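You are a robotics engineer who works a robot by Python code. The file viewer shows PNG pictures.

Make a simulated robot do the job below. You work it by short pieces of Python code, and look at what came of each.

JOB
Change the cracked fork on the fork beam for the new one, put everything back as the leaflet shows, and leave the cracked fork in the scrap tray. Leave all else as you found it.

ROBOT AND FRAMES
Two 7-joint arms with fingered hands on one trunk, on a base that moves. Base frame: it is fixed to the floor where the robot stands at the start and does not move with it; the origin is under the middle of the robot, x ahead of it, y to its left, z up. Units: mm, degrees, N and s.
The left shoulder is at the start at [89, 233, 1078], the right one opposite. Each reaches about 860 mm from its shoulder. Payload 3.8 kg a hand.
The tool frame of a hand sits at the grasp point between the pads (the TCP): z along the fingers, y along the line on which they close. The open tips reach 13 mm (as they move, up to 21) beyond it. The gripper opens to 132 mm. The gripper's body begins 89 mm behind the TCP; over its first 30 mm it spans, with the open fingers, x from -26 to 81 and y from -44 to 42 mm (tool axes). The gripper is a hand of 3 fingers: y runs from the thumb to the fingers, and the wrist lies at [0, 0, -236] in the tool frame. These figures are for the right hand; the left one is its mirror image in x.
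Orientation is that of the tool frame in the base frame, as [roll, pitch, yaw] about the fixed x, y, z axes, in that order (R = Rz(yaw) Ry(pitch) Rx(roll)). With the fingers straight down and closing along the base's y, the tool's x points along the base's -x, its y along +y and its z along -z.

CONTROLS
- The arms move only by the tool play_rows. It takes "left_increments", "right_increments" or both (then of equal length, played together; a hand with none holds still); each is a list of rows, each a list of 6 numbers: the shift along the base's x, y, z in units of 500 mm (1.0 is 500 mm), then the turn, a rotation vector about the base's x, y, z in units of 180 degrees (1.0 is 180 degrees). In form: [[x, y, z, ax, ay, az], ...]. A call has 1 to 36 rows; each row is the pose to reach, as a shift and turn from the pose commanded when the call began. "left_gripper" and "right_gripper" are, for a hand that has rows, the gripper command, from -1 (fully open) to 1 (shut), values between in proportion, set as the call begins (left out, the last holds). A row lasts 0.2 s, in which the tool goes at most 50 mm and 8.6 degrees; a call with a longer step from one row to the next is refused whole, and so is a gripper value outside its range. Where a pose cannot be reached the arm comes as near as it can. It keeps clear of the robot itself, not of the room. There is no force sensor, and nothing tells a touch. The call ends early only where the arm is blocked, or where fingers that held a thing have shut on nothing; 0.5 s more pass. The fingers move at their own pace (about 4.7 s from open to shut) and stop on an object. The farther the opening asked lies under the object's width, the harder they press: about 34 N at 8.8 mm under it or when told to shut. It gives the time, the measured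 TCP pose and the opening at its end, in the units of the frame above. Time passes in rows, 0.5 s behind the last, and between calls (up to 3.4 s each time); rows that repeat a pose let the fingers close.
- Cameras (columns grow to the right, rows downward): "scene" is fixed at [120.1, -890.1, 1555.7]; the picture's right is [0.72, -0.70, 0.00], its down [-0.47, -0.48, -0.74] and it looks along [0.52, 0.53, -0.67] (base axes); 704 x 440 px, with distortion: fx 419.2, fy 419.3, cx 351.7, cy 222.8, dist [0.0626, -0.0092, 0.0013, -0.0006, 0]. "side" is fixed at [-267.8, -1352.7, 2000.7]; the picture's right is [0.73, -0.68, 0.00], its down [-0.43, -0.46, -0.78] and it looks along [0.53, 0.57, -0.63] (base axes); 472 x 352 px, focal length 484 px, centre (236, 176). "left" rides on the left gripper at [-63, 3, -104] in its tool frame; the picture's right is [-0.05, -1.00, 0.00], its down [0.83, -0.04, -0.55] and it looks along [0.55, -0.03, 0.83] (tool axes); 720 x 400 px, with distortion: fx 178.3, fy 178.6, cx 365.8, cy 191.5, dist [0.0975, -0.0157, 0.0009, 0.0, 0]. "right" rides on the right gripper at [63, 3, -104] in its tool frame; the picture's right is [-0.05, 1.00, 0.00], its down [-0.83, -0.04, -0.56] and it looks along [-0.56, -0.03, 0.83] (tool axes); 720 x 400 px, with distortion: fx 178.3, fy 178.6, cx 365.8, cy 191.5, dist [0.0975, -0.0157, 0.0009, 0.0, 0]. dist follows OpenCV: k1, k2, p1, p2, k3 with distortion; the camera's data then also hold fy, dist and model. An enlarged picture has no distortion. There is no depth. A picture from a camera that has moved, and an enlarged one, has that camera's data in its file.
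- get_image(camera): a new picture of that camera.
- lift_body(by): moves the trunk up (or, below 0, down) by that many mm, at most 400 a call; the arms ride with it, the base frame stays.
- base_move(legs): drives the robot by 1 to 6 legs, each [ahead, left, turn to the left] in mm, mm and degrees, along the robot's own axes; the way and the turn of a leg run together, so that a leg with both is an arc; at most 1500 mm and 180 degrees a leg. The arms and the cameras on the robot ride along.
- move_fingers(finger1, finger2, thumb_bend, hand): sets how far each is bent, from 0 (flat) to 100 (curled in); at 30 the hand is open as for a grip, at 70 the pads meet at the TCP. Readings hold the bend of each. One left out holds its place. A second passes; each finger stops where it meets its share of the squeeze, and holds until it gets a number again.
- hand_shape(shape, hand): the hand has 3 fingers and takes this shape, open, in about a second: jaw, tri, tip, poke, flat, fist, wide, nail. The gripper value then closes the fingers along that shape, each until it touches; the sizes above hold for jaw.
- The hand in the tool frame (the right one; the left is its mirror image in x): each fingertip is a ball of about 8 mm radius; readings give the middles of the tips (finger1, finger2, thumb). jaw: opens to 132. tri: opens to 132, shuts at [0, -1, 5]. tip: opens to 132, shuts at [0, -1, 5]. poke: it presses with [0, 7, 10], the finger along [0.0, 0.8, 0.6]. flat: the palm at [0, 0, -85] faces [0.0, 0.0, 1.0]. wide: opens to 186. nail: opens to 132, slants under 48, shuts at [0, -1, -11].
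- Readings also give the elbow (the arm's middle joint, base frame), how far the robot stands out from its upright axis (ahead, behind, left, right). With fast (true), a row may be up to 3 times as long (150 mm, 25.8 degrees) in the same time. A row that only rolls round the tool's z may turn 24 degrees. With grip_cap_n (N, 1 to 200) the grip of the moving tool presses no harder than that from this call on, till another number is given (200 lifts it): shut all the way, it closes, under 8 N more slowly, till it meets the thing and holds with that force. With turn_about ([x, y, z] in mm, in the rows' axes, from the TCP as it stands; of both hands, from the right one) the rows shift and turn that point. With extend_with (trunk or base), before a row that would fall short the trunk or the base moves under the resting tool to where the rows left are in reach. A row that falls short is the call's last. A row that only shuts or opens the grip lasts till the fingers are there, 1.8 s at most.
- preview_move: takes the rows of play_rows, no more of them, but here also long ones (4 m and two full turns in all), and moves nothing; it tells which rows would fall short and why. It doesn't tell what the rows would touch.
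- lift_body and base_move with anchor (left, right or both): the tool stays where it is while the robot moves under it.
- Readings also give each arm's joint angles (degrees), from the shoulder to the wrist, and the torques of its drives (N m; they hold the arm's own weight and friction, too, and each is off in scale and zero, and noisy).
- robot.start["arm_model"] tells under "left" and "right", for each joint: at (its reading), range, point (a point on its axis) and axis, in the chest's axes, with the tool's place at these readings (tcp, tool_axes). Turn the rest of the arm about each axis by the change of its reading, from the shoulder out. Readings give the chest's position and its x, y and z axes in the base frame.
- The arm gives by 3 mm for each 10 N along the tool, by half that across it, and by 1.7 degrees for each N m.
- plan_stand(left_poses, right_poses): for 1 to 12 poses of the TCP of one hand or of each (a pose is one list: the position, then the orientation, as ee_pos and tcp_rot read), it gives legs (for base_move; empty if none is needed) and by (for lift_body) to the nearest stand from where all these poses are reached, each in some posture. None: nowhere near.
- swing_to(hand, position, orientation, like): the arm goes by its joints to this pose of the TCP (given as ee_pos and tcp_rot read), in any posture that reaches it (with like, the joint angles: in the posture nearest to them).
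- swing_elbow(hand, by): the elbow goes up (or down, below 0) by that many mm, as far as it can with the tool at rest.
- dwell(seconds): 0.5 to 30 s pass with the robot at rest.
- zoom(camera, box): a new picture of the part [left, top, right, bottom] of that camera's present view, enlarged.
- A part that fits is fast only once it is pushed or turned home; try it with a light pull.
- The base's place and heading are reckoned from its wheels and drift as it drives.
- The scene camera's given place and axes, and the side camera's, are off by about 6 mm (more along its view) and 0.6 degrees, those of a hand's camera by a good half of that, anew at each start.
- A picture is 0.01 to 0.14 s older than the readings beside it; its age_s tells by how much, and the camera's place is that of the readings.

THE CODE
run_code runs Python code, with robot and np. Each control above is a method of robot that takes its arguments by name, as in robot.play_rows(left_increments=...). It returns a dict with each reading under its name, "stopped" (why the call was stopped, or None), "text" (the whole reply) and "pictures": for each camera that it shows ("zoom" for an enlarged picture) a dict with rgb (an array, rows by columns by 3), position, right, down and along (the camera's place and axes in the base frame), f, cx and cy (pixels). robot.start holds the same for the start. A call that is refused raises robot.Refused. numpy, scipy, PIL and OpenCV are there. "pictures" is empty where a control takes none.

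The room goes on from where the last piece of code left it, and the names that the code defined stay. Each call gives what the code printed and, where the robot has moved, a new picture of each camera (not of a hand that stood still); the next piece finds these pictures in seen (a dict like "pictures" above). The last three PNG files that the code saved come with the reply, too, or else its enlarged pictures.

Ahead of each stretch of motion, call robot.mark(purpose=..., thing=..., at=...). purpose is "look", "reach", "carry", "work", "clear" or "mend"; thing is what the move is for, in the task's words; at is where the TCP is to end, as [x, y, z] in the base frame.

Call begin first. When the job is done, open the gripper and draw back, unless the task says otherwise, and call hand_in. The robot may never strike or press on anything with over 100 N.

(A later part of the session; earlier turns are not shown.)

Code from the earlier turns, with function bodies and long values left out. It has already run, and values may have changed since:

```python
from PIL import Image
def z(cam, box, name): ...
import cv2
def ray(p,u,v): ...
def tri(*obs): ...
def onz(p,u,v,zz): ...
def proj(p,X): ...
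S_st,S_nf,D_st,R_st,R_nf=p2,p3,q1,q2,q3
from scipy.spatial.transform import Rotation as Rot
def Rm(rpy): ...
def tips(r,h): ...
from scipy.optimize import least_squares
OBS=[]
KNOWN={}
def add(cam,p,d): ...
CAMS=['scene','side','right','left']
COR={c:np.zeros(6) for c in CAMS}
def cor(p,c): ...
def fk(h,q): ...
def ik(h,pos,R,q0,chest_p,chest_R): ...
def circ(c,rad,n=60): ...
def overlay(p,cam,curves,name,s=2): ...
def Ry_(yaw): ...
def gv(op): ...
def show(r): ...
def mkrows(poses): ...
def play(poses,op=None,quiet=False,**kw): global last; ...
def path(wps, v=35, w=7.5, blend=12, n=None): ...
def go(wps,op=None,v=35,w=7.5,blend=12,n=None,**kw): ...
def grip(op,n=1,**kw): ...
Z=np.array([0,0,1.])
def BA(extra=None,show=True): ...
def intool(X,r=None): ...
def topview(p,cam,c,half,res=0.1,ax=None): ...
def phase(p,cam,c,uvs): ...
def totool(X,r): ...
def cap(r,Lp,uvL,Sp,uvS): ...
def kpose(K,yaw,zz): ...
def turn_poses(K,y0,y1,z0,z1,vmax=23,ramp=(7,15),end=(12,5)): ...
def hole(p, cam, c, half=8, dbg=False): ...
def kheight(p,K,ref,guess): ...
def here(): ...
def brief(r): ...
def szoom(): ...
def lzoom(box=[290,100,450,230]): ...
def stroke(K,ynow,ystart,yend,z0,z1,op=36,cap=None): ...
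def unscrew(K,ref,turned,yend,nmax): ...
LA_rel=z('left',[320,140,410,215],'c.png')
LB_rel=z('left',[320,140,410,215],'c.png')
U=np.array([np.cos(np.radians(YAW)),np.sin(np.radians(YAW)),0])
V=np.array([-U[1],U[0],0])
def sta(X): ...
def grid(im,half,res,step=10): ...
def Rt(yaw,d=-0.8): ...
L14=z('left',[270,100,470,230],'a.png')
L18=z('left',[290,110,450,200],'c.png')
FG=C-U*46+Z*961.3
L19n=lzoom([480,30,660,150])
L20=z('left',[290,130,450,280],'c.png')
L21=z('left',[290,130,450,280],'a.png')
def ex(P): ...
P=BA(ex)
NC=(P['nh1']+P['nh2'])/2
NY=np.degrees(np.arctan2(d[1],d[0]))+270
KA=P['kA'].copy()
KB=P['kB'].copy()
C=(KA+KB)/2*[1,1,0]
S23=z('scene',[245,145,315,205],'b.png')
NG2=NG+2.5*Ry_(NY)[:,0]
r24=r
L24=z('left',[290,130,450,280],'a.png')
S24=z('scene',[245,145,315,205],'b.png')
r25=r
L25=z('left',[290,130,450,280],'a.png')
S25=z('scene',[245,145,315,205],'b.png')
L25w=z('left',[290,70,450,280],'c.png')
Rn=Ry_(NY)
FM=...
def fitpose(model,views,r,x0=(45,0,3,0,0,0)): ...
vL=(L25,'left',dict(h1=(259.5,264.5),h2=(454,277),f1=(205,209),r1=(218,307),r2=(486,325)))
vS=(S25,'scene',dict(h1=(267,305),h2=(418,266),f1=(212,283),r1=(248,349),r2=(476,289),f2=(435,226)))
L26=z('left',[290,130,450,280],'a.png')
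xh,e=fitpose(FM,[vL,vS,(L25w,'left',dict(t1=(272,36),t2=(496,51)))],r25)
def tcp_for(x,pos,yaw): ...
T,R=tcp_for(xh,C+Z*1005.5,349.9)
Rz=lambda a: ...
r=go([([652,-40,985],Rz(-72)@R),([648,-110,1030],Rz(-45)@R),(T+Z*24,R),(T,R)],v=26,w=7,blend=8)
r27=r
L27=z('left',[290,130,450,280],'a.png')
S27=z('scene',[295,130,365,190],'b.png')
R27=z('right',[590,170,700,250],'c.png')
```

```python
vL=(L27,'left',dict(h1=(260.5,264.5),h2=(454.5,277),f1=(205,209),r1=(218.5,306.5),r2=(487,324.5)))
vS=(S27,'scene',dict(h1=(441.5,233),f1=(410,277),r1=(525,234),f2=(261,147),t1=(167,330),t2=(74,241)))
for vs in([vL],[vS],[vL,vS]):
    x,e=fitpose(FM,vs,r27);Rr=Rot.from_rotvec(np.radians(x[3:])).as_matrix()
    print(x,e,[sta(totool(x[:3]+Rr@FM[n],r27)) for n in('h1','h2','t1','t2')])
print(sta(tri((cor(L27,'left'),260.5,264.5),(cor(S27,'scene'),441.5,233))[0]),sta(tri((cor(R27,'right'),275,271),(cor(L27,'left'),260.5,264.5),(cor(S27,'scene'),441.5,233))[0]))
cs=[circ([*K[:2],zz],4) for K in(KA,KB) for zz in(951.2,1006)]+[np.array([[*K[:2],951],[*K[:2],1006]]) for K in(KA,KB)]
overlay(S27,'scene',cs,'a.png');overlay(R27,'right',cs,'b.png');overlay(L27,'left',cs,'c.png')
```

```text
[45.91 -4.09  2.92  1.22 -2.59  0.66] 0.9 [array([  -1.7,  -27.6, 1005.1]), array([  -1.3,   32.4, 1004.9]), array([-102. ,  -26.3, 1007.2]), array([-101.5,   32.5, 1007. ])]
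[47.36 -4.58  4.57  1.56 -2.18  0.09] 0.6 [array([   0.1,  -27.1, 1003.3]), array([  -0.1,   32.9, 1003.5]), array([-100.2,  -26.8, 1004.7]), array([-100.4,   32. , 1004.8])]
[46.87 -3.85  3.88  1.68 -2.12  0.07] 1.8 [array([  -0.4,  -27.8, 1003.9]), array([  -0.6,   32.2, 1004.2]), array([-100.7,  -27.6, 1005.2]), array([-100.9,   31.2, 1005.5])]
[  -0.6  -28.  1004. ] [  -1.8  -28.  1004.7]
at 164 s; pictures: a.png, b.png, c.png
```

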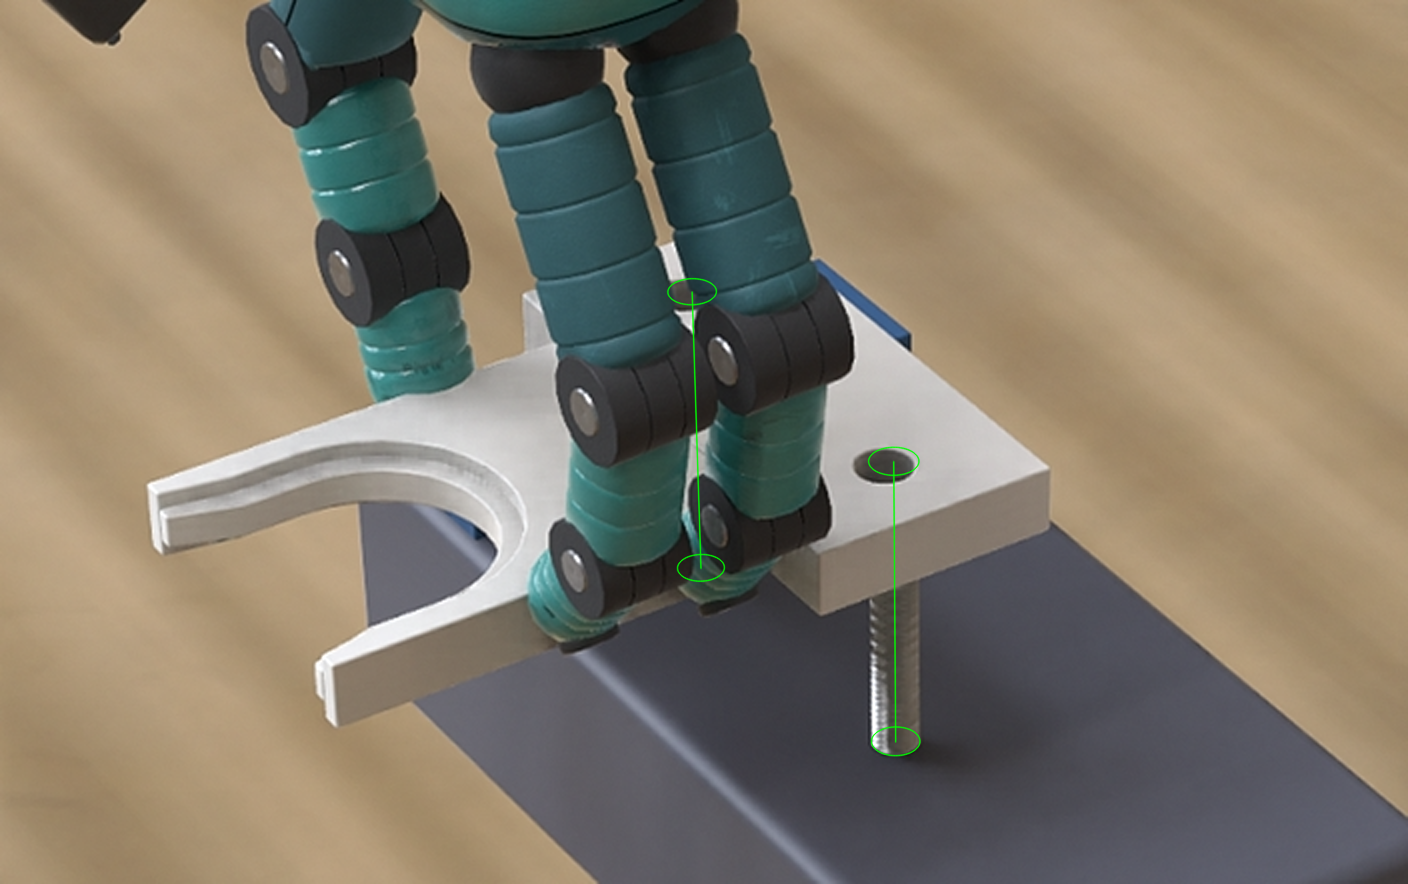

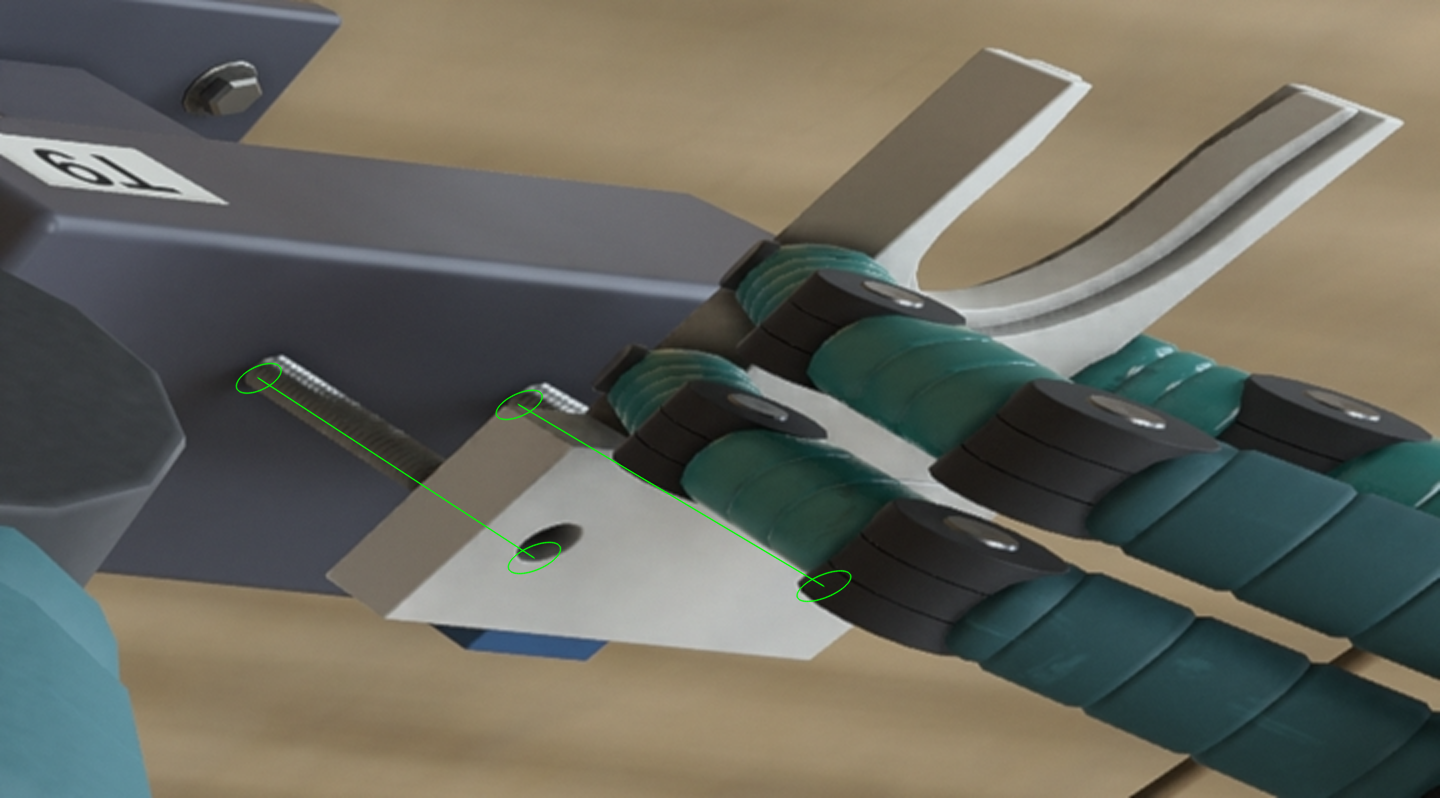

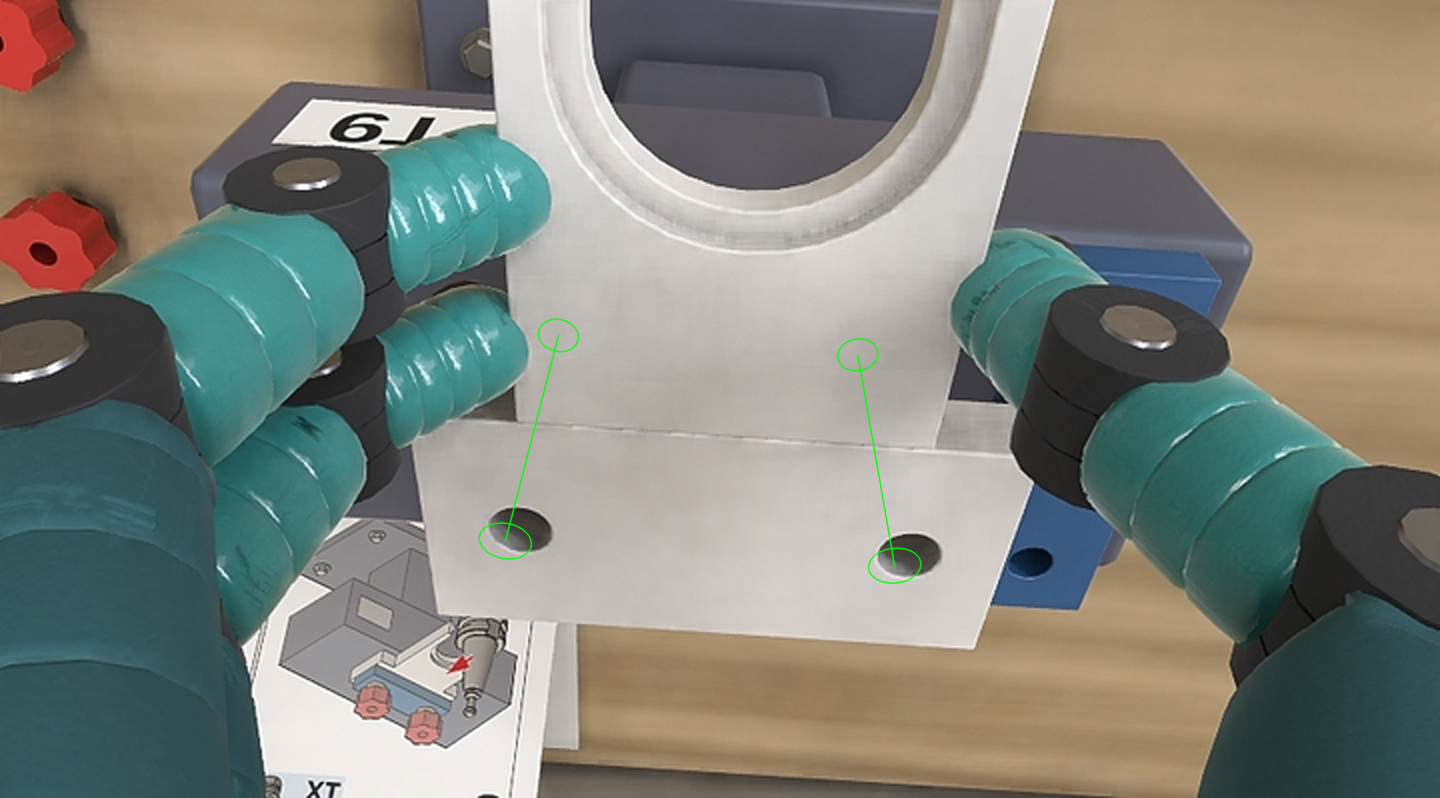

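```python
p0,R0_=here()
dR=Rot.from_rotvec(-V*np.radians(0.6)).as_matrix();print(dR@(-100*U))
piv=C+Z*1004
T=piv+dR@(p0-piv)+U*0.6-V*2.2-Z*1.0;R=dR@R0_
r=play([(T,R)]*2);r28=r
L28=z('left',[290,130,450,280],'a.png');S28=z('scene',[295,130,365,190],'b.png')
def darkspot(p,uv,rad=22):
    g=cv2.GaussianBlur(p['rgb'].astype('f4').mean(2),(0,0),0.8);u,v=map(int,uv);w=g[v-rad:v+rad,u-rad:u+rad]
    bg=np.median(np.r_[w[0],w[-1]]);m=(w<bg*0.85).astype('u1');n,lab=cv2.connectedComponents(m);m=(lab==lab[rad,rad]).astype('u1')
    cn=max(cv2.findContours(m,cv2.RETR_EXTERNAL,cv2.CHAIN_APPROX_NONE)[0],key=cv2.contourArea);(x,y),ax,_=cv2.fitEllipse(cn);return (u-rad+x+0.5,v-rad+y+0.5)
a=darkspot(S28,(445,238));print(a,darkspot(S27,(441,233)),darkspot(L28,(260,264)),darkspot(L27,(260,264)))
X,e=tri((cor(L28,'left'),260.5,264.5),(cor(S28,'scene'),*a));print(sta(X),e,sta(onz(cor(L28,'left'),454.5,277,X[2]+0.2)))
```

```text
[-98.4449199   17.53571106  -1.04717841]
t 164.2 stop None pos [649.7, -251.4, 1005.5] rot [178.6, -2.1, -9.7] open 51.6 cmd [ 650.1 -252.1 1005. ]
  tips [[-12.0, 27.2, 5.3], [11.9, 31.1, 5.3], [-0.4, -39.4, 4.1]] q [130.9, 74.3, -78.0, 103.8, -68.6, 95.6, 140.5] tau [12.51, 2.02, 6.94, -2.4, 0.02, -0.15, 0.05] chest [199.7, -437.8, 1063.5]
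(445.6295909881592, 240.19862365722656) (441.6371307373047, 233.1252155303955) (260.95416831970215, 264.55761909484863) (260.9525203704834, 264.5724620819092)
[  -1.8  -31.8 1003.4] [0.5, 0.5] [  -2.4   27.9 1003.6]
at 164 s; pictures: scene, side, a.png, b.png
```

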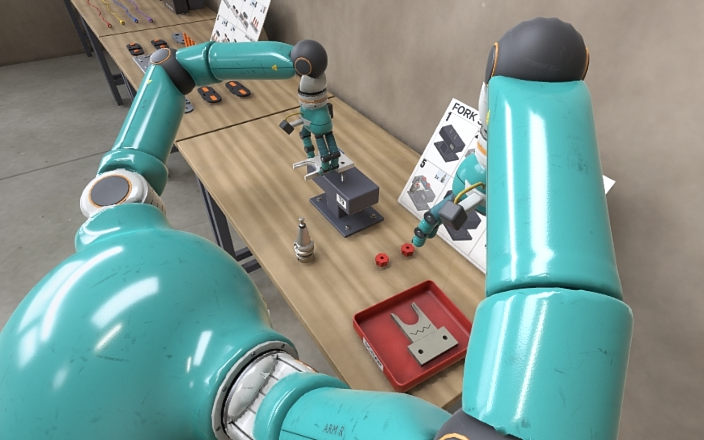

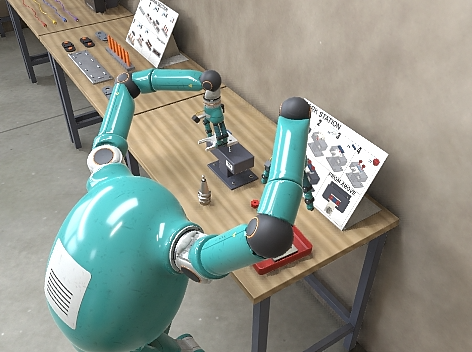

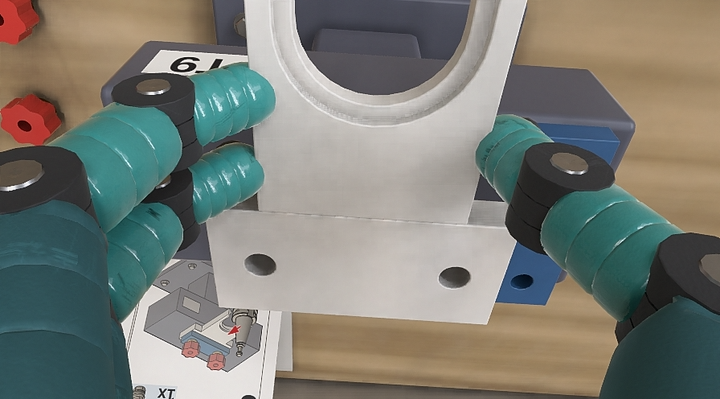

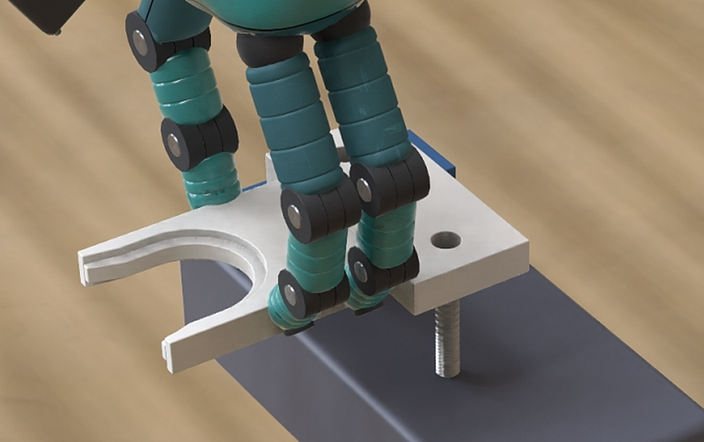

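```python
L28a=z('left',[395,140,485,250],'a.png');L28b=z('left',[205,110,345,195],'b.png')
Sk=z('scene',[330,175,425,275],'c.png')
```

```text
at 164 s; pictures: a.png, b.png, c.png
```

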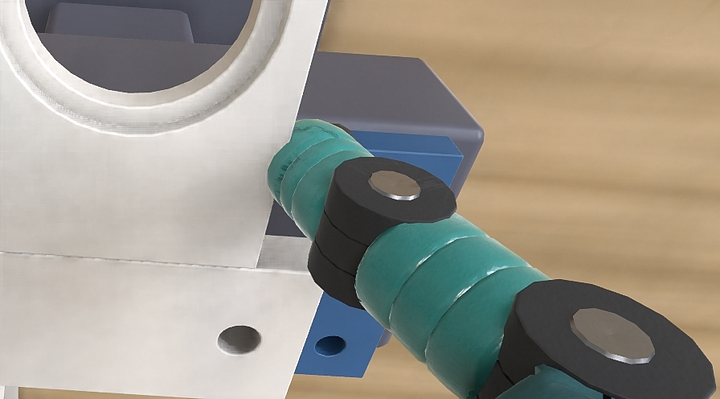

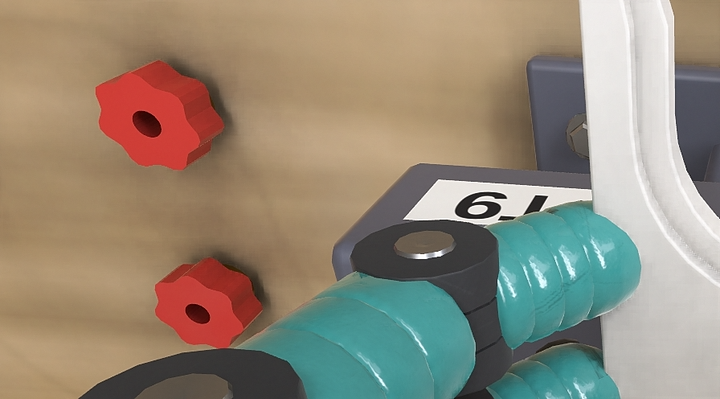

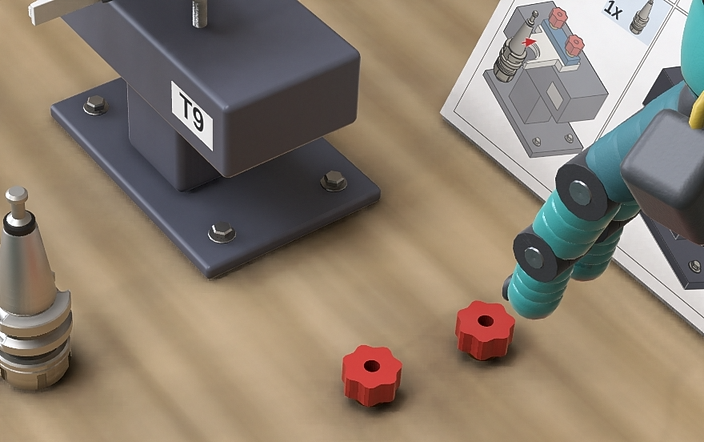

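```python
add('left',L18,dict(bh2=(518,245.5),bh1=(197,228.5),bFL=(109,147),bRL=(616,173)))
add('left',L20,dict(bh2=(542,373),boltFA=(494,77)))
add('left',L21,dict(bh2=(507,271),bFL=(595,127),bRL=(530,295),lab1=(145,51),lab2=(128,72),tA=(17,134)))
add('left',L28a,dict(bh2=(330,345.5),bFL=(463,154),bRL=(363,377)))
add('left',L28b,dict(lab1=(437,179.5),lab2=(403,220),tB=(147,124),tA=(197,313)))
add('left',L14,dict(lab1=(41,31)))
add('left',LB_rel,dict(tB=(373,232)));add('left',LA_rel,dict(tA=(371,244.5)))
add('scene',Sk,dict(lab1=(213,151),lab2=(212,114),tB=(372,366),tA=(486,321),boltFB=(221,229)))
add('scene',S23,dict(bh1=(619,103),bFL=(560,96)))
add('left',L28,dict(xh1=(260.9,264.6),xr1=(218.5,306.5),xf1=(205,209)));add('scene',S28,dict(xh1=(445.6,240.2),xr1=(529,241),xf1=(414,285)))
from scipy.sparse import lil_matrix
STN={}
skey=lambda p:tuple(np.round(p['position'],1))
def BA(extra=None,show=True):
    cnt={}
    for o in OBS: cnt[o[2]]=cnt.get(o[2],0)+1
    names=sorted(n for n in cnt if cnt[n]>1 or n in KNOWN)
    X0=[KNOWN[n] if n in KNOWN else tri(*[(cor(o[1],o[0]),o[3],o[4]) for o in OBS if o[2]==n])[0] for n in names]
    idx={n:i for i,n in enumerate(names)};nc=len(CAMS)
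    stands=list(dict.fromkeys(skey(o[1]) for o in OBS if o[0]=='left'));ns=len(stands)
    O=[o for o in OBS if o[2] in idx]
    B=np.array([np.array([o[1]['right'],o[1]['down'],o[1]['along']],float).T for o in O]);pos=np.array([o[1]['position'] for o in O],float)
    ci=np.array([CAMS.index(o[0]) for o in O]);si=np.array([stands.index(skey(o[1])) if o[0]=='left' else ns for o in O]);xi=np.array([idx[o[2]] for o in O])
    uv=np.array([[o[3]-o[1]['cx'],o[4]-o[1]['cy']] for o in O]);ff=np.array([o[1]['f'] for o in O]);sg=np.array([3 if o[2] in KNOWN else 1.0 for o in O])
    def f(x):
        Cc=x[:6*nc].reshape(-1,6);N=x[6*nc:6*(nc+ns)].reshape(-1,6);X=x[6*(nc+ns):].reshape(-1,3)
        c=Cc[ci]+np.r_[N,np.zeros((1,6))][si]
        d=Rot.from_rotvec(np.radians(c[:,3:])).inv().apply(np.einsum('nij,ni->nj',B,X[xi]-pos)-c[:,:3])
        r=list(((d[:,:2]/d[:,2:]*ff[:,None]-uv)/sg[:,None]).ravel())
        for i,cn in enumerate(CAMS):
            s=(2.5,0.25) if cn in('left','right') else (5,0.5)
            r+=list(Cc[i,:3]/s[0])+list(Cc[i,3:]/s[1])
        r+=list((N/[.55,.55,.55,.12,.12,.12]).ravel())
        for n in KNOWN:
            if n in idx: r+=list((X[idx[n]]-KNOWN[n])/0.9)
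        if extra: r+=list(extra({n:X[idx[n]] for n in names}))
        return np.array(r)
    s=least_squares(f,np.r_[np.concatenate([COR[c] for c in CAMS]),np.zeros(6*ns),np.ravel(X0)],max_nfev=15)
    for i,c in enumerate(CAMS): COR[c]=s.x[6*i:6*i+6]
    P={n:s.x[6*(nc+ns):].reshape(-1,3)[idx[n]] for n in names}
    for k,v in zip(stands,s.x[6*nc:6*(nc+ns)].reshape(-1,6)): STN[k]=v
    if show:
        print('cost',s.cost,len(s.fun),{c:COR[c].round(2) for c in CAMS});print(s.x[6*nc:6*(nc+ns)].reshape(-1,6).round(2))
        for n in names: print(n,(P[n]-KNOWN.get(n,0)).round(1),end='; ')
    return P
P=BA(ex);print()
KA=P['kA'].copy();KB=P['kB'].copy();C=(KA+KB)/2*[1,1,0];refA=hole(S_st,'scene',KA)[0];refB=hole(S_st,'scene',KB)[0]
q=cor(L28,COR['left']+STN[skey(L28)])
print([ (n,sta(P[n])) for n in('sA','sB','xh1','xr1','xf1')],sta(onz(q,454.5,277,P['xh1'][2]+.2)))
```

```text
cost 73.61815096193583 456 {'scene': array([ 0.81, -2.46,  0.49,  0.25,  0.45, -0.17]), 'side': array([-3.69,  0.43, -1.27,  0.07, -0.06, -0.1 ]), 'right': array([-3.92, -2.21,  0.49,  0.24, -0.53,  0.03]), 'left': array([-0.48, -0.62,  0.94, -0.1 , -0.29, -0.13]), 'right0': array([ 2.76,  0.01,  0.21,  0.47, -0.65,  0.1 ])}
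[[ 0.28 -0.87  0.09  0.16 -0.03  0.02]
 [-0.65  0.12  0.1  -0.04 -0.06 -0.  ]
 [-0.27  0.27  0.09 -0.01 -0.07  0.03]
 [-0.22 -0.2  -0.34 -0.01  0.   -0.07]
 [ 0.22 -0.21  0.09  0.04  0.03 -0.01]
 [ 0.11  0.2  -0.09 -0.05  0.05  0.05]
 [-0.05 -0.17 -0.14  0.05  0.02 -0.04]
 [-0.12  0.88  0.22 -0.07  0.01 -0.03]
 [-0.06 -0.19 -0.06  0.02 -0.11 -0.17]
 [-0.24  0.24 -0.11 -0.03 -0.03  0.02]
 [-0.17  0.35 -0.3  -0.12  0.01  0.06]
 [ 0.72 -0.52  0.76 -0.    0.04  0.07]
 [ 0.11  0.66 -0.23 -0.02  0.03  0.05]
 [ 0.32 -0.26 -0.01  0.03  0.03  0.  ]
 [ 0.01 -0.34 -0.01  0.03  0.   -0.  ]]
bFL [ 686.  -163.2  960.2]; bRL [ 774.7 -178.6  959.8]; barFA [ 691.4 -208.5  972.1]; barFB [ 675.8 -297.   972.1]; barRB [ 704.1 -302.2  972.1]; bh1 [ 698.1 -180.3  960.2]; bh2 [ 757.4 -190.9  959.9]; boltFA [ 698.5 -183.   834.7]; boltFB [ 672.5 -322.9  834.7]; kA [ 703.1 -225.5  994.8]; kB [ 692.6 -284.9  994.8]; lab1 [ 652.6 -336.9  913.7]; lab2 [ 652.2 -335.6  938.1]; nc1 [610.7 -31.8 831.7]; nc2 [597.2 -73.2 831.6]; nc2b [597.7 -72.2 819.7]; nc3 [ 682.9 -101.4  831.6]; nc4 [696.4 -59.5 831.6]; nh1 [618.  -56.9 831.6]; nh2 [675.3 -75.6 831.6]; ofFA [ 684.4 -207.3  962.3]; ofFB [ 668.5 -295.7  962.4]; ofFBb [ 668.8 -295.2  951. ]; ofRA [ 727.3 -214.8  962.1]; ofRB [ 711.4 -303.7  962.2]; ps [ 622.7 -241.8 1039.4]; sA [ 703.1 -225.5  989.3]; sB [ 692.6 -285.   989.5]; t4 [-0.1  0.2  0.2]; t5 [0.1 0.1 0.2]; t6 [0.  0.  0.1]; t7 [-0.1 -0.3  0.2]; t8 [ 0.2  0.4 -0.3]; t9 [-0.4  0.4 -0. ]; tA [ 719.8 -480.7  840.8]; tB [ 650.6 -460.2  841. ]; xf1 [ 667.6 -296.4 1002.7]; xh1 [ 691.3 -285.7 1003. ]; xr1 [ 710.  -304.5 1003.1]; 
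[('sA', array([ -0. ,  30.2, 989.3])), ('sB', array([  0.1, -30.2, 989.5])), ('xh1', array([  -1.1,  -31.1, 1003. ])), ('xr1', array([  20.6,  -46.4, 1003.1])), ('xf1', array([ -22.6,  -45.9, 1002.7]))] [  -1.1   28.9 1003.2]
at 164 s; pictures: none, as the robot has not moved
```

```python
p0,R=here();T=p0+U*0.9+V*0.9
r=play([(T-Z*d,R) for d in (0.5,2,4,6.5,9)])
L29=z('left',[290,130,450,280],'a.png');S29=z('scene',[295,130,365,190],'b.png')
a=darkspot(S29,(445,260));print(a,darkspot(L29,(260,264)),darkspot(L29,(454,277)),sta(onz(cor(S29,'scene'),*a,994)))
```

```text
t 165.7 stop None pos [649.7, -251.3, 995.9] rot [178.7, -2.1, -9.7] open 51.6 cmd [ 651.1 -251.3  996. ]
  tips [[-12.0, 27.2, 5.3], [11.9, 31.1, 5.3], [-0.4, -39.4, 4.1]] q [130.0, 74.4, -78.3, 104.4, -69.3, 94.7, 140.6] tau [12.41, 2.18, 6.56, -2.3, 0.01, -0.17, 0.02] chest [199.7, -437.8, 1063.5]
(446.38354110717773, 260.790470123291) (260.9691104888916, 264.709867477417) (455.1294651031494, 277.353702545166) [  0.  -29.7 994. ]
at 166 s; pictures: scene, left, side, a.png, b.png
```

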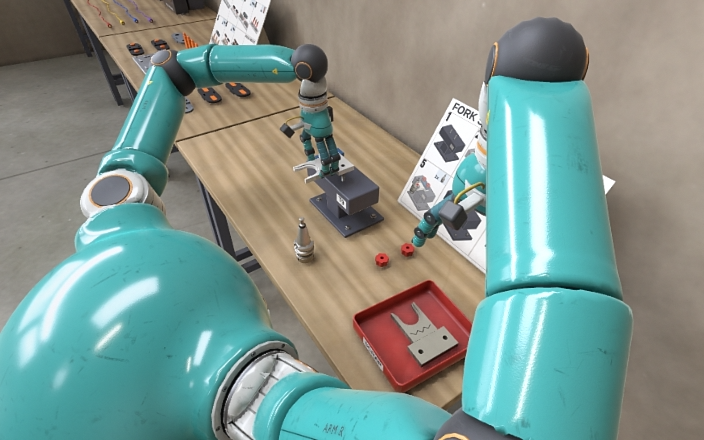

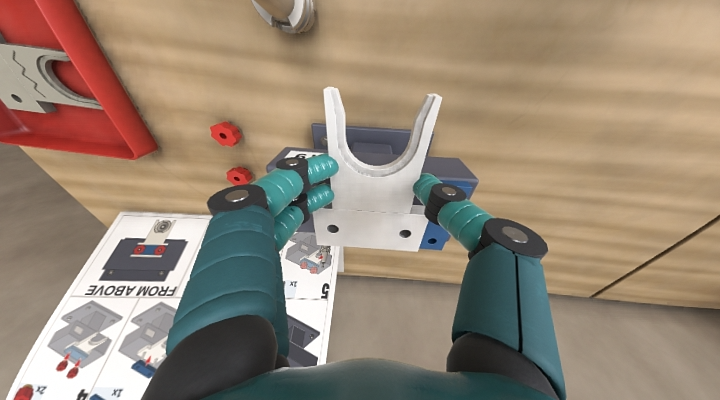

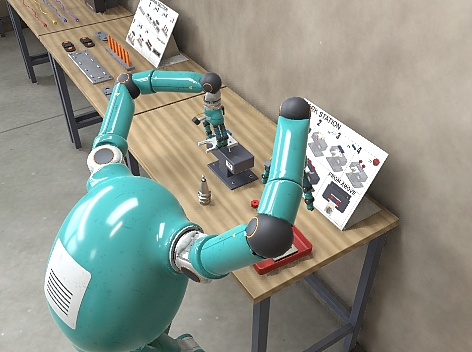

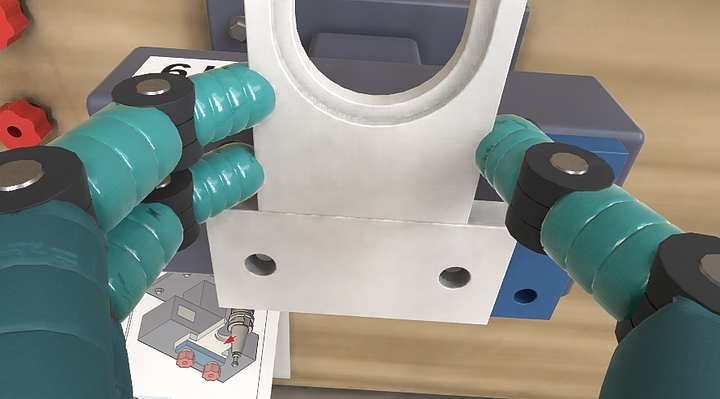

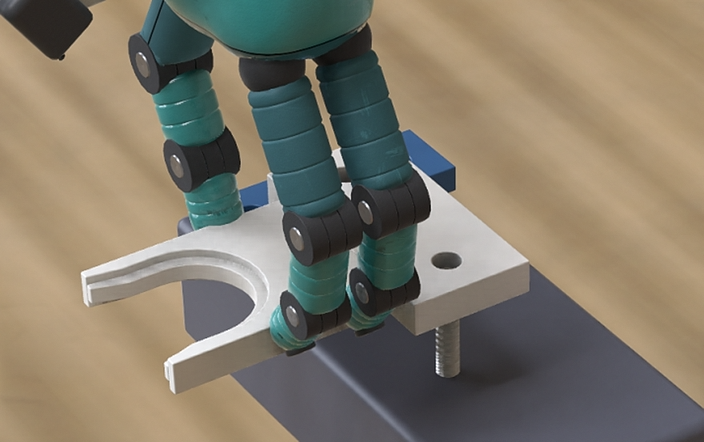

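```python
p0,R=here()
r=play([(p0+U*0.3-Z*d,R) for d in (4,10,17,24,29,31.5,32.7)]);r30=r
L30=z('left',[290,130,450,280],'a.png');S30=z('scene',[290,140,360,200],'b.png')
print([proj(cor(S30,'scene'),P[n]).round(1) for n in('ofRB','ofFB')])
```

```text
t 167.4 stop None pos [650.3, -251.2, 964.5] rot [178.6, -2.1, -9.7] open 50.9 cmd [ 651.4 -251.4  963.3]
  tips [[-11.9, 27.3, 5.4], [11.9, 31.1, 5.3], [-0.4, -39.4, 4.1]] q [128.0, 74.9, -81.1, 107.0, -71.5, 90.1, 141.0] tau [12.54, 2.29, 6.44, -2.13, 0.08, -0.08, 0.06] chest [199.6, -437.8, 1063.8]
[array([565.1, 269.3]), array([453.1, 312.5])]
at 167 s; pictures: scene, left, side, a.png, b.png
```

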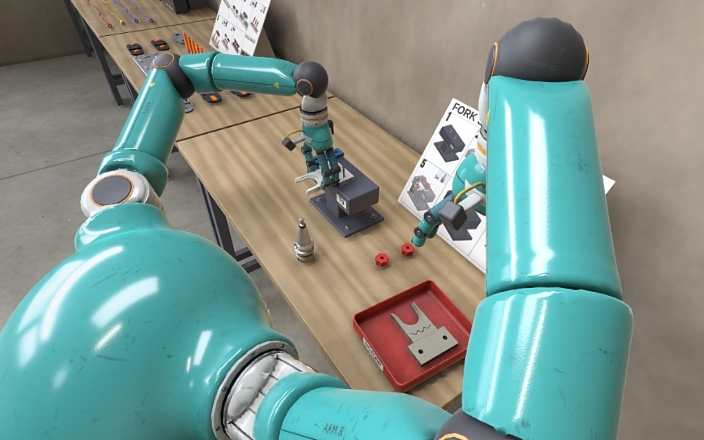

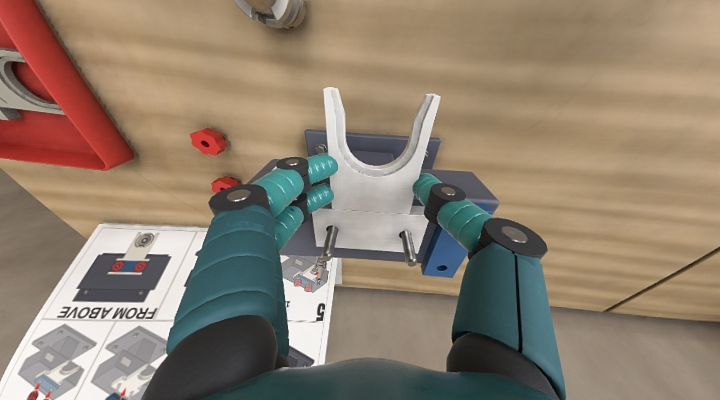

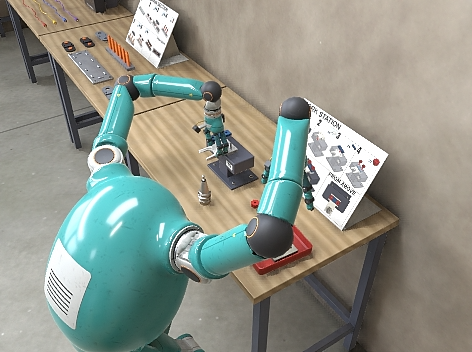

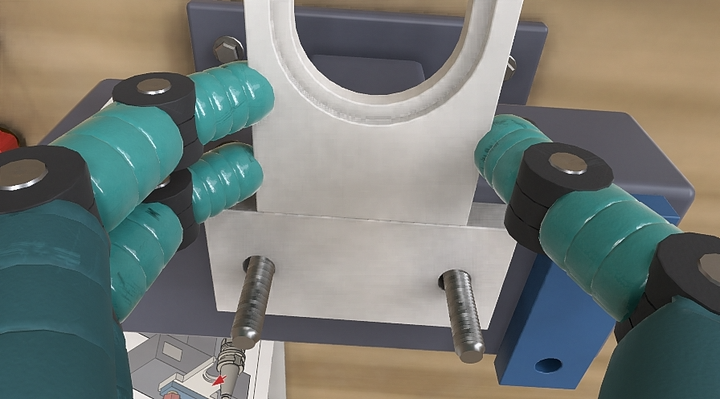

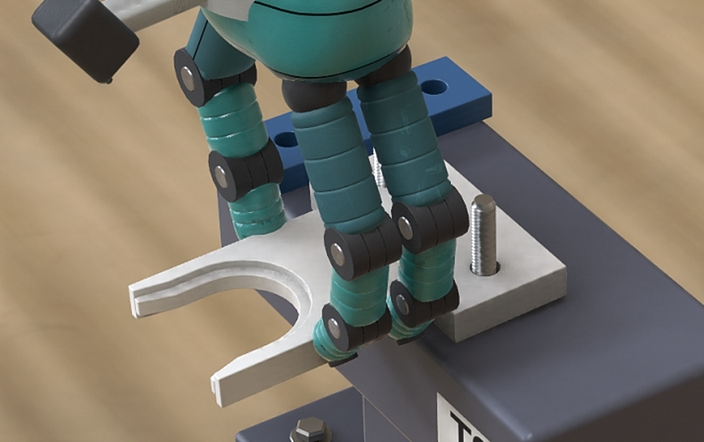

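```python
p0,R=here()
robot.mark(purpose='clear',thing='new fork on the beam',at=list(p0+Z*30))
r=play([here()]+[(p0+Z*d,R) for d in (5,16,30)],op=76);r31=r
S31=z('scene',[290,140,360,200],'c.png');L31=lzoom([290,60,450,260])
BG3=(P['bh1']+P['bh2'])/2-U*0.6;BG3[2]=959.8
robot.mark(purpose='reach',thing='blue clamp bar',at=list(BG3))
r=go([(p0+Z*50+U*5+V*6,Rt(338)),(BG3+Z*50,Rt(268)),(BG3+Z*22,Rt(259.9)),(BG3,Rt(259.9))],v=25,w=7.8,blend=4,op=102,grip_cap_n=22);r32=r
L32=z('left',[270,100,470,230],'a.png');S32=z('scene',[290,140,360,200],'b.png')
q=cor(L32,'left');print(proj(q,P['bh1']),proj(q,P['bh2']),intool(P['bh1']),intool(P['bh2']))
```

```text
t 169.5 stop None pos [652.2, -251.6, 995.0] rot [178.6, -2.1, -9.7] open 76.9 cmd [ 651.4 -251.4  993.3]
  tips [[-11.4, 45.7, 7.0], [12.1, 45.8, 5.6], [-0.1, -46.5, 3.5]] q [130.5, 74.4, -79.4, 104.5, -69.3, 93.8, 140.4] tau [12.99, 1.13, 6.41, -2.33, 0.21, -0.01, -0.04] chest [199.5, -437.8, 1063.8]
t 172.7 stop None pos [726.7, -185.0, 958.8] rot [179.5, -0.2, -100.3] open 100.4 cmd [ 727.1 -185.5  959.8]
  tips [[-12.1, 58.8, 6.3], [11.5, 57.9, 4.6], [0.0, -60.6, 3.8]] q [119.7, 70.8, -74.4, 84.8, -77.4, 98.6, 32.1] tau [14.07, 3.85, 6.39, -1.21, 0.05, -0.08, 0.09] chest [199.6, -437.9, 1063.7]
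[212.07500872 259.41111278] [493.45299357 271.4279796 ] [ 0.52602661 29.02478593 -1.19199179] [  0.273996   -31.24295126  -1.3762937 ]
at 173 s; pictures: scene, left, side, c.png, a.png, b.png
```

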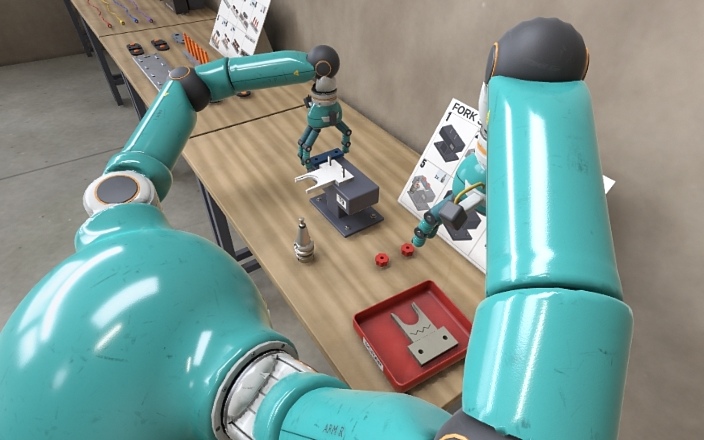

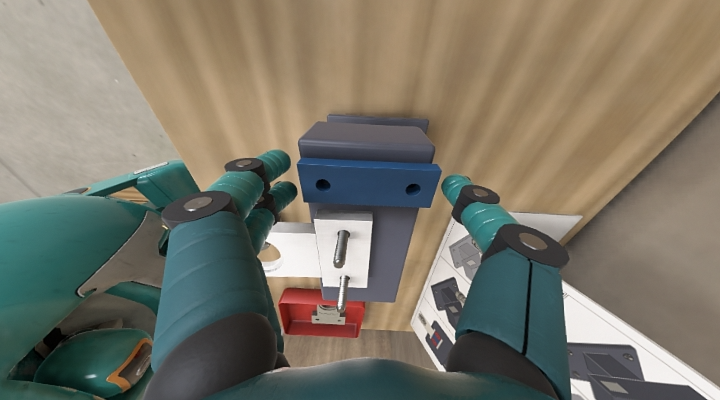

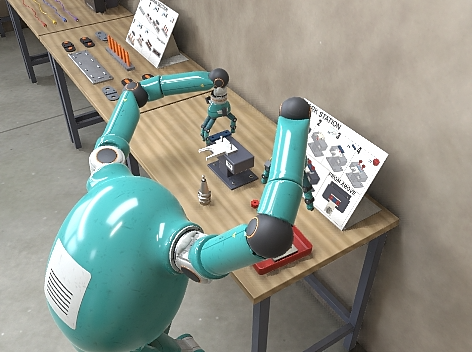

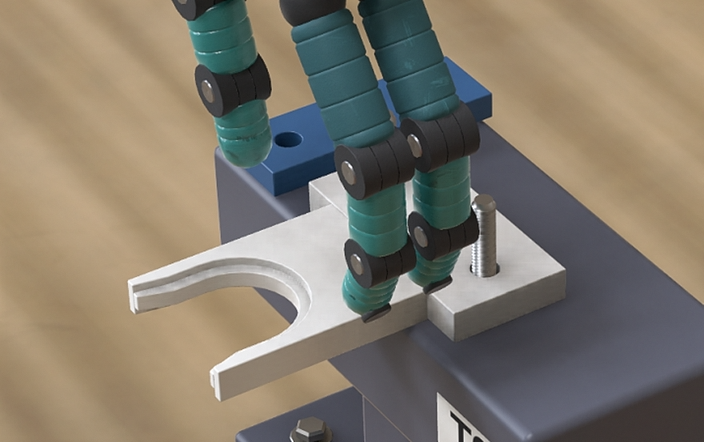

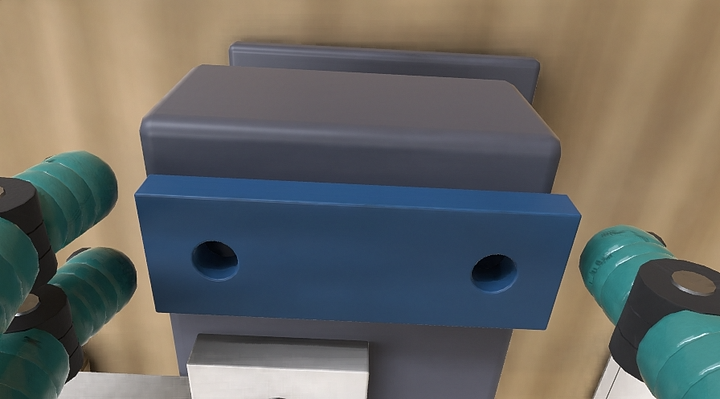

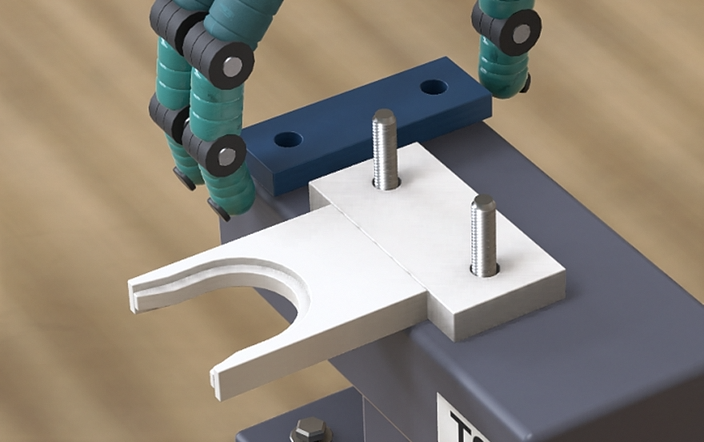

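```python
BG4=BG3+Z*1.3
r=play([(BG4,Rt(259.9))]*7,op=0);r33=r
L33=z('left',[270,100,470,230],'c.png')
T=C+Z*1004.0-V*1.0
robot.mark(purpose='carry',thing='blue clamp bar onto the studs',at=list(C+Z*972.5))
if 78<r['left_opening']<90:
    r=go([(BG4+Z*25,Rt(259.9)),(BG4+Z*50,Rt(268)),(T+Z*12,Rt(345)),(T,Rt(349.9))],v=25,w=7.5,blend=4);r34=r
L34=z('left',[270,100,470,230],'a.png');S34=z('scene',[305,130,375,190],'b.png')
```

```text
t 174.3 stop None pos [727.1, -185.5, 960.2] rot [179.5, -0.2, -100.2] open 83.0 cmd [ 727.1 -185.5  961.1]
  tips [[-11.6, 49.8, 5.3], [11.7, 50.0, 4.8], [-0.1, -50.8, 5.0]] q [119.9, 70.8, -74.3, 84.7, -77.3, 98.7, 32.2] tau [14.26, 3.64, 6.62, -1.26, 0.01, -0.21, 0.06] chest [199.5, -437.8, 1063.7]
t 177.8 stop None pos [698.1, -255.7, 1004.4] rot [179.4, 0.2, -10.1] open 82.2 cmd [ 697.6 -256.2 1004. ]
  tips [[-12.3, 48.9, 5.4], [12.0, 48.6, 5.1], [-0.1, -51.9, 3.4]] q [130.5, 66.7, -79.2, 89.3, -70.4, 98.7, 133.2] tau [15.33, 1.8, 6.88, -2.36, 0.12, 0.07, 0.02] chest [201.1, -438.5, 1063.9]
at 178 s; pictures: scene, left, side, c.png, a.png, b.png
```

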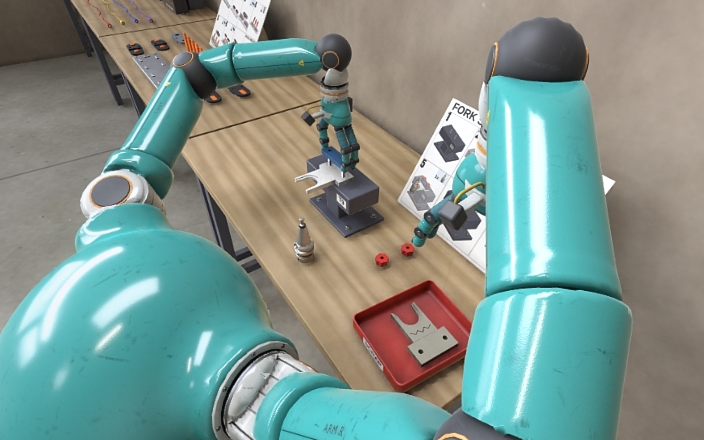

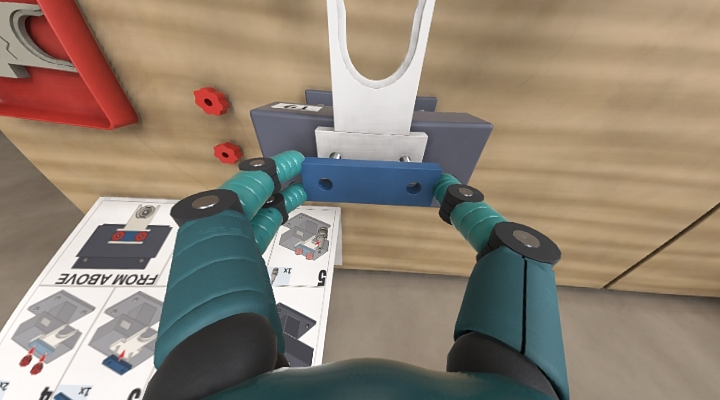

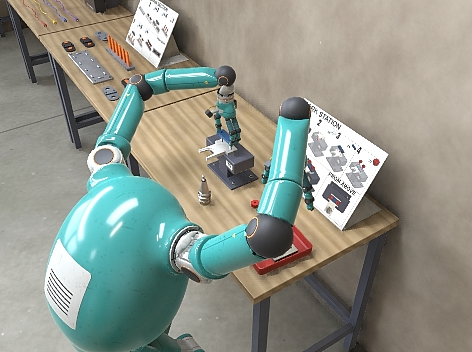

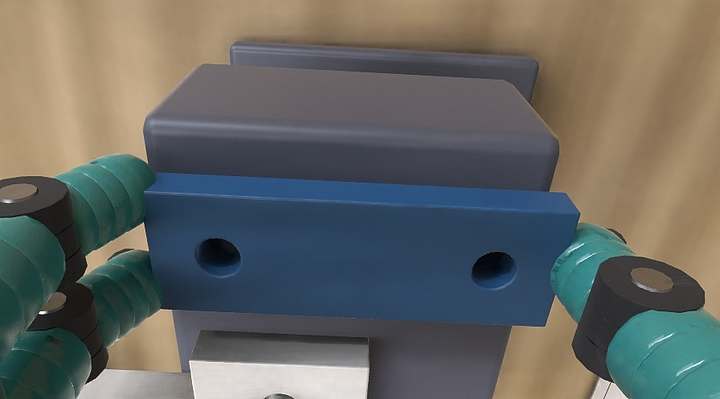

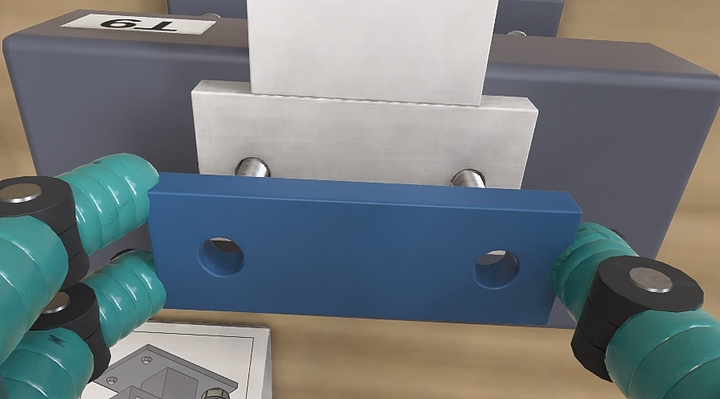

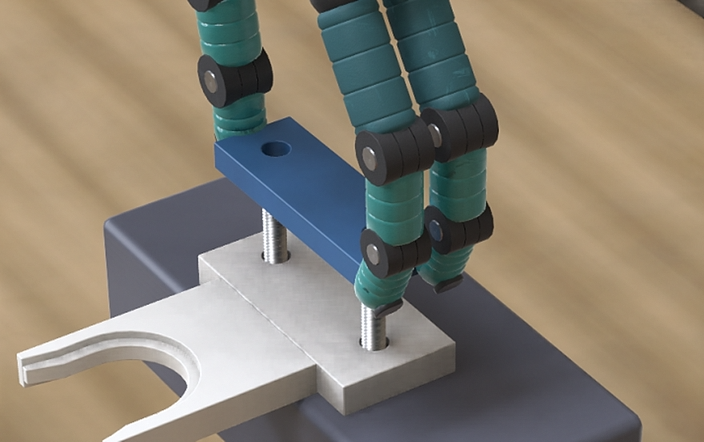

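```python
add('left',L34,dict(nFB=(192,92),nFA=(537,112),lab1=(82,15),lab2=(62,30),yA=(497,269.5),yFA=(582,212)))
add('scene',S34,dict(nFB=(345,388),nFA=(199,257),yA=(276,149),yFA=(215,143)))
add('scene',S32,dict(nFA=(309,181),nFB=(453,312),nRA=(416,142),bh1=(288,139.5),bh2=(433.5,87.5)))
add('left',L32,dict(nFA=(187,365),nRA=(368,371),bh1=(215,261),bh2=(494,274)))
P=BA(ex,show=False)
KA=P['kA'].copy();KB=P['kB'].copy();C=(KA+KB)/2*[1,1,0]
q=cor(L34,COR['left']+STN[skey(L34)]);print(STN[skey(L34)].round(2))
print([(n,sta(P[n])) for n in('sA','sB','yA','yFA','nFA','nFB','ofFA','ofFB')],sta(onz(q,221,257,P['yA'][2])))
```

```text
[-0.19  0.48  0.51 -0.05  0.06  0.15]
[('sA', array([ -0. ,  30.2, 989.4])), ('sB', array([  0.1, -30.2, 989.6])), ('yA', array([   1.8,   30.9, 1003.4])), ('yFA', array([ -13.1,   45.7, 1003.2])), ('nFA', array([-21.4,  45.2, 962.1])), ('nFB', array([-21.2, -44.4, 961.5])), ('ofFA', array([-21.6,  44.8, 962.3])), ('ofFB', array([-21.8, -44.9, 962.4]))] [   2.1  -30.  1003.4]
at 178 s; pictures: none, as the robot has not moved
```

```python
p0,R=here();T=p0-U*1.7-V*0.4
r=play([(T-Z*d,R) for d in (0.5,2,4,7,10,13)]);r35=r
L35=z('left',[270,100,470,230],'a.png');S35=z('scene',[305,130,375,190],'b.png')
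```

```text
t 179.4 stop None pos [695.9, -254.9, 991.2] rot [179.4, 0.1, -10.2] open 82.2 cmd [ 695.9 -256.3  991. ]
  tips [[-12.3, 48.9, 5.4], [12.0, 48.6, 5.1], [-0.1, -51.9, 3.4]] q [129.1, 67.5, -79.4, 91.4, -71.0, 97.1, 133.8] tau [14.74, 2.08, 6.68, -2.39, 0.31, 0.27, 0.0] chest [201.4, -438.6, 1063.9]
at 179 s; pictures: scene, left, side, a.png, b.png
```

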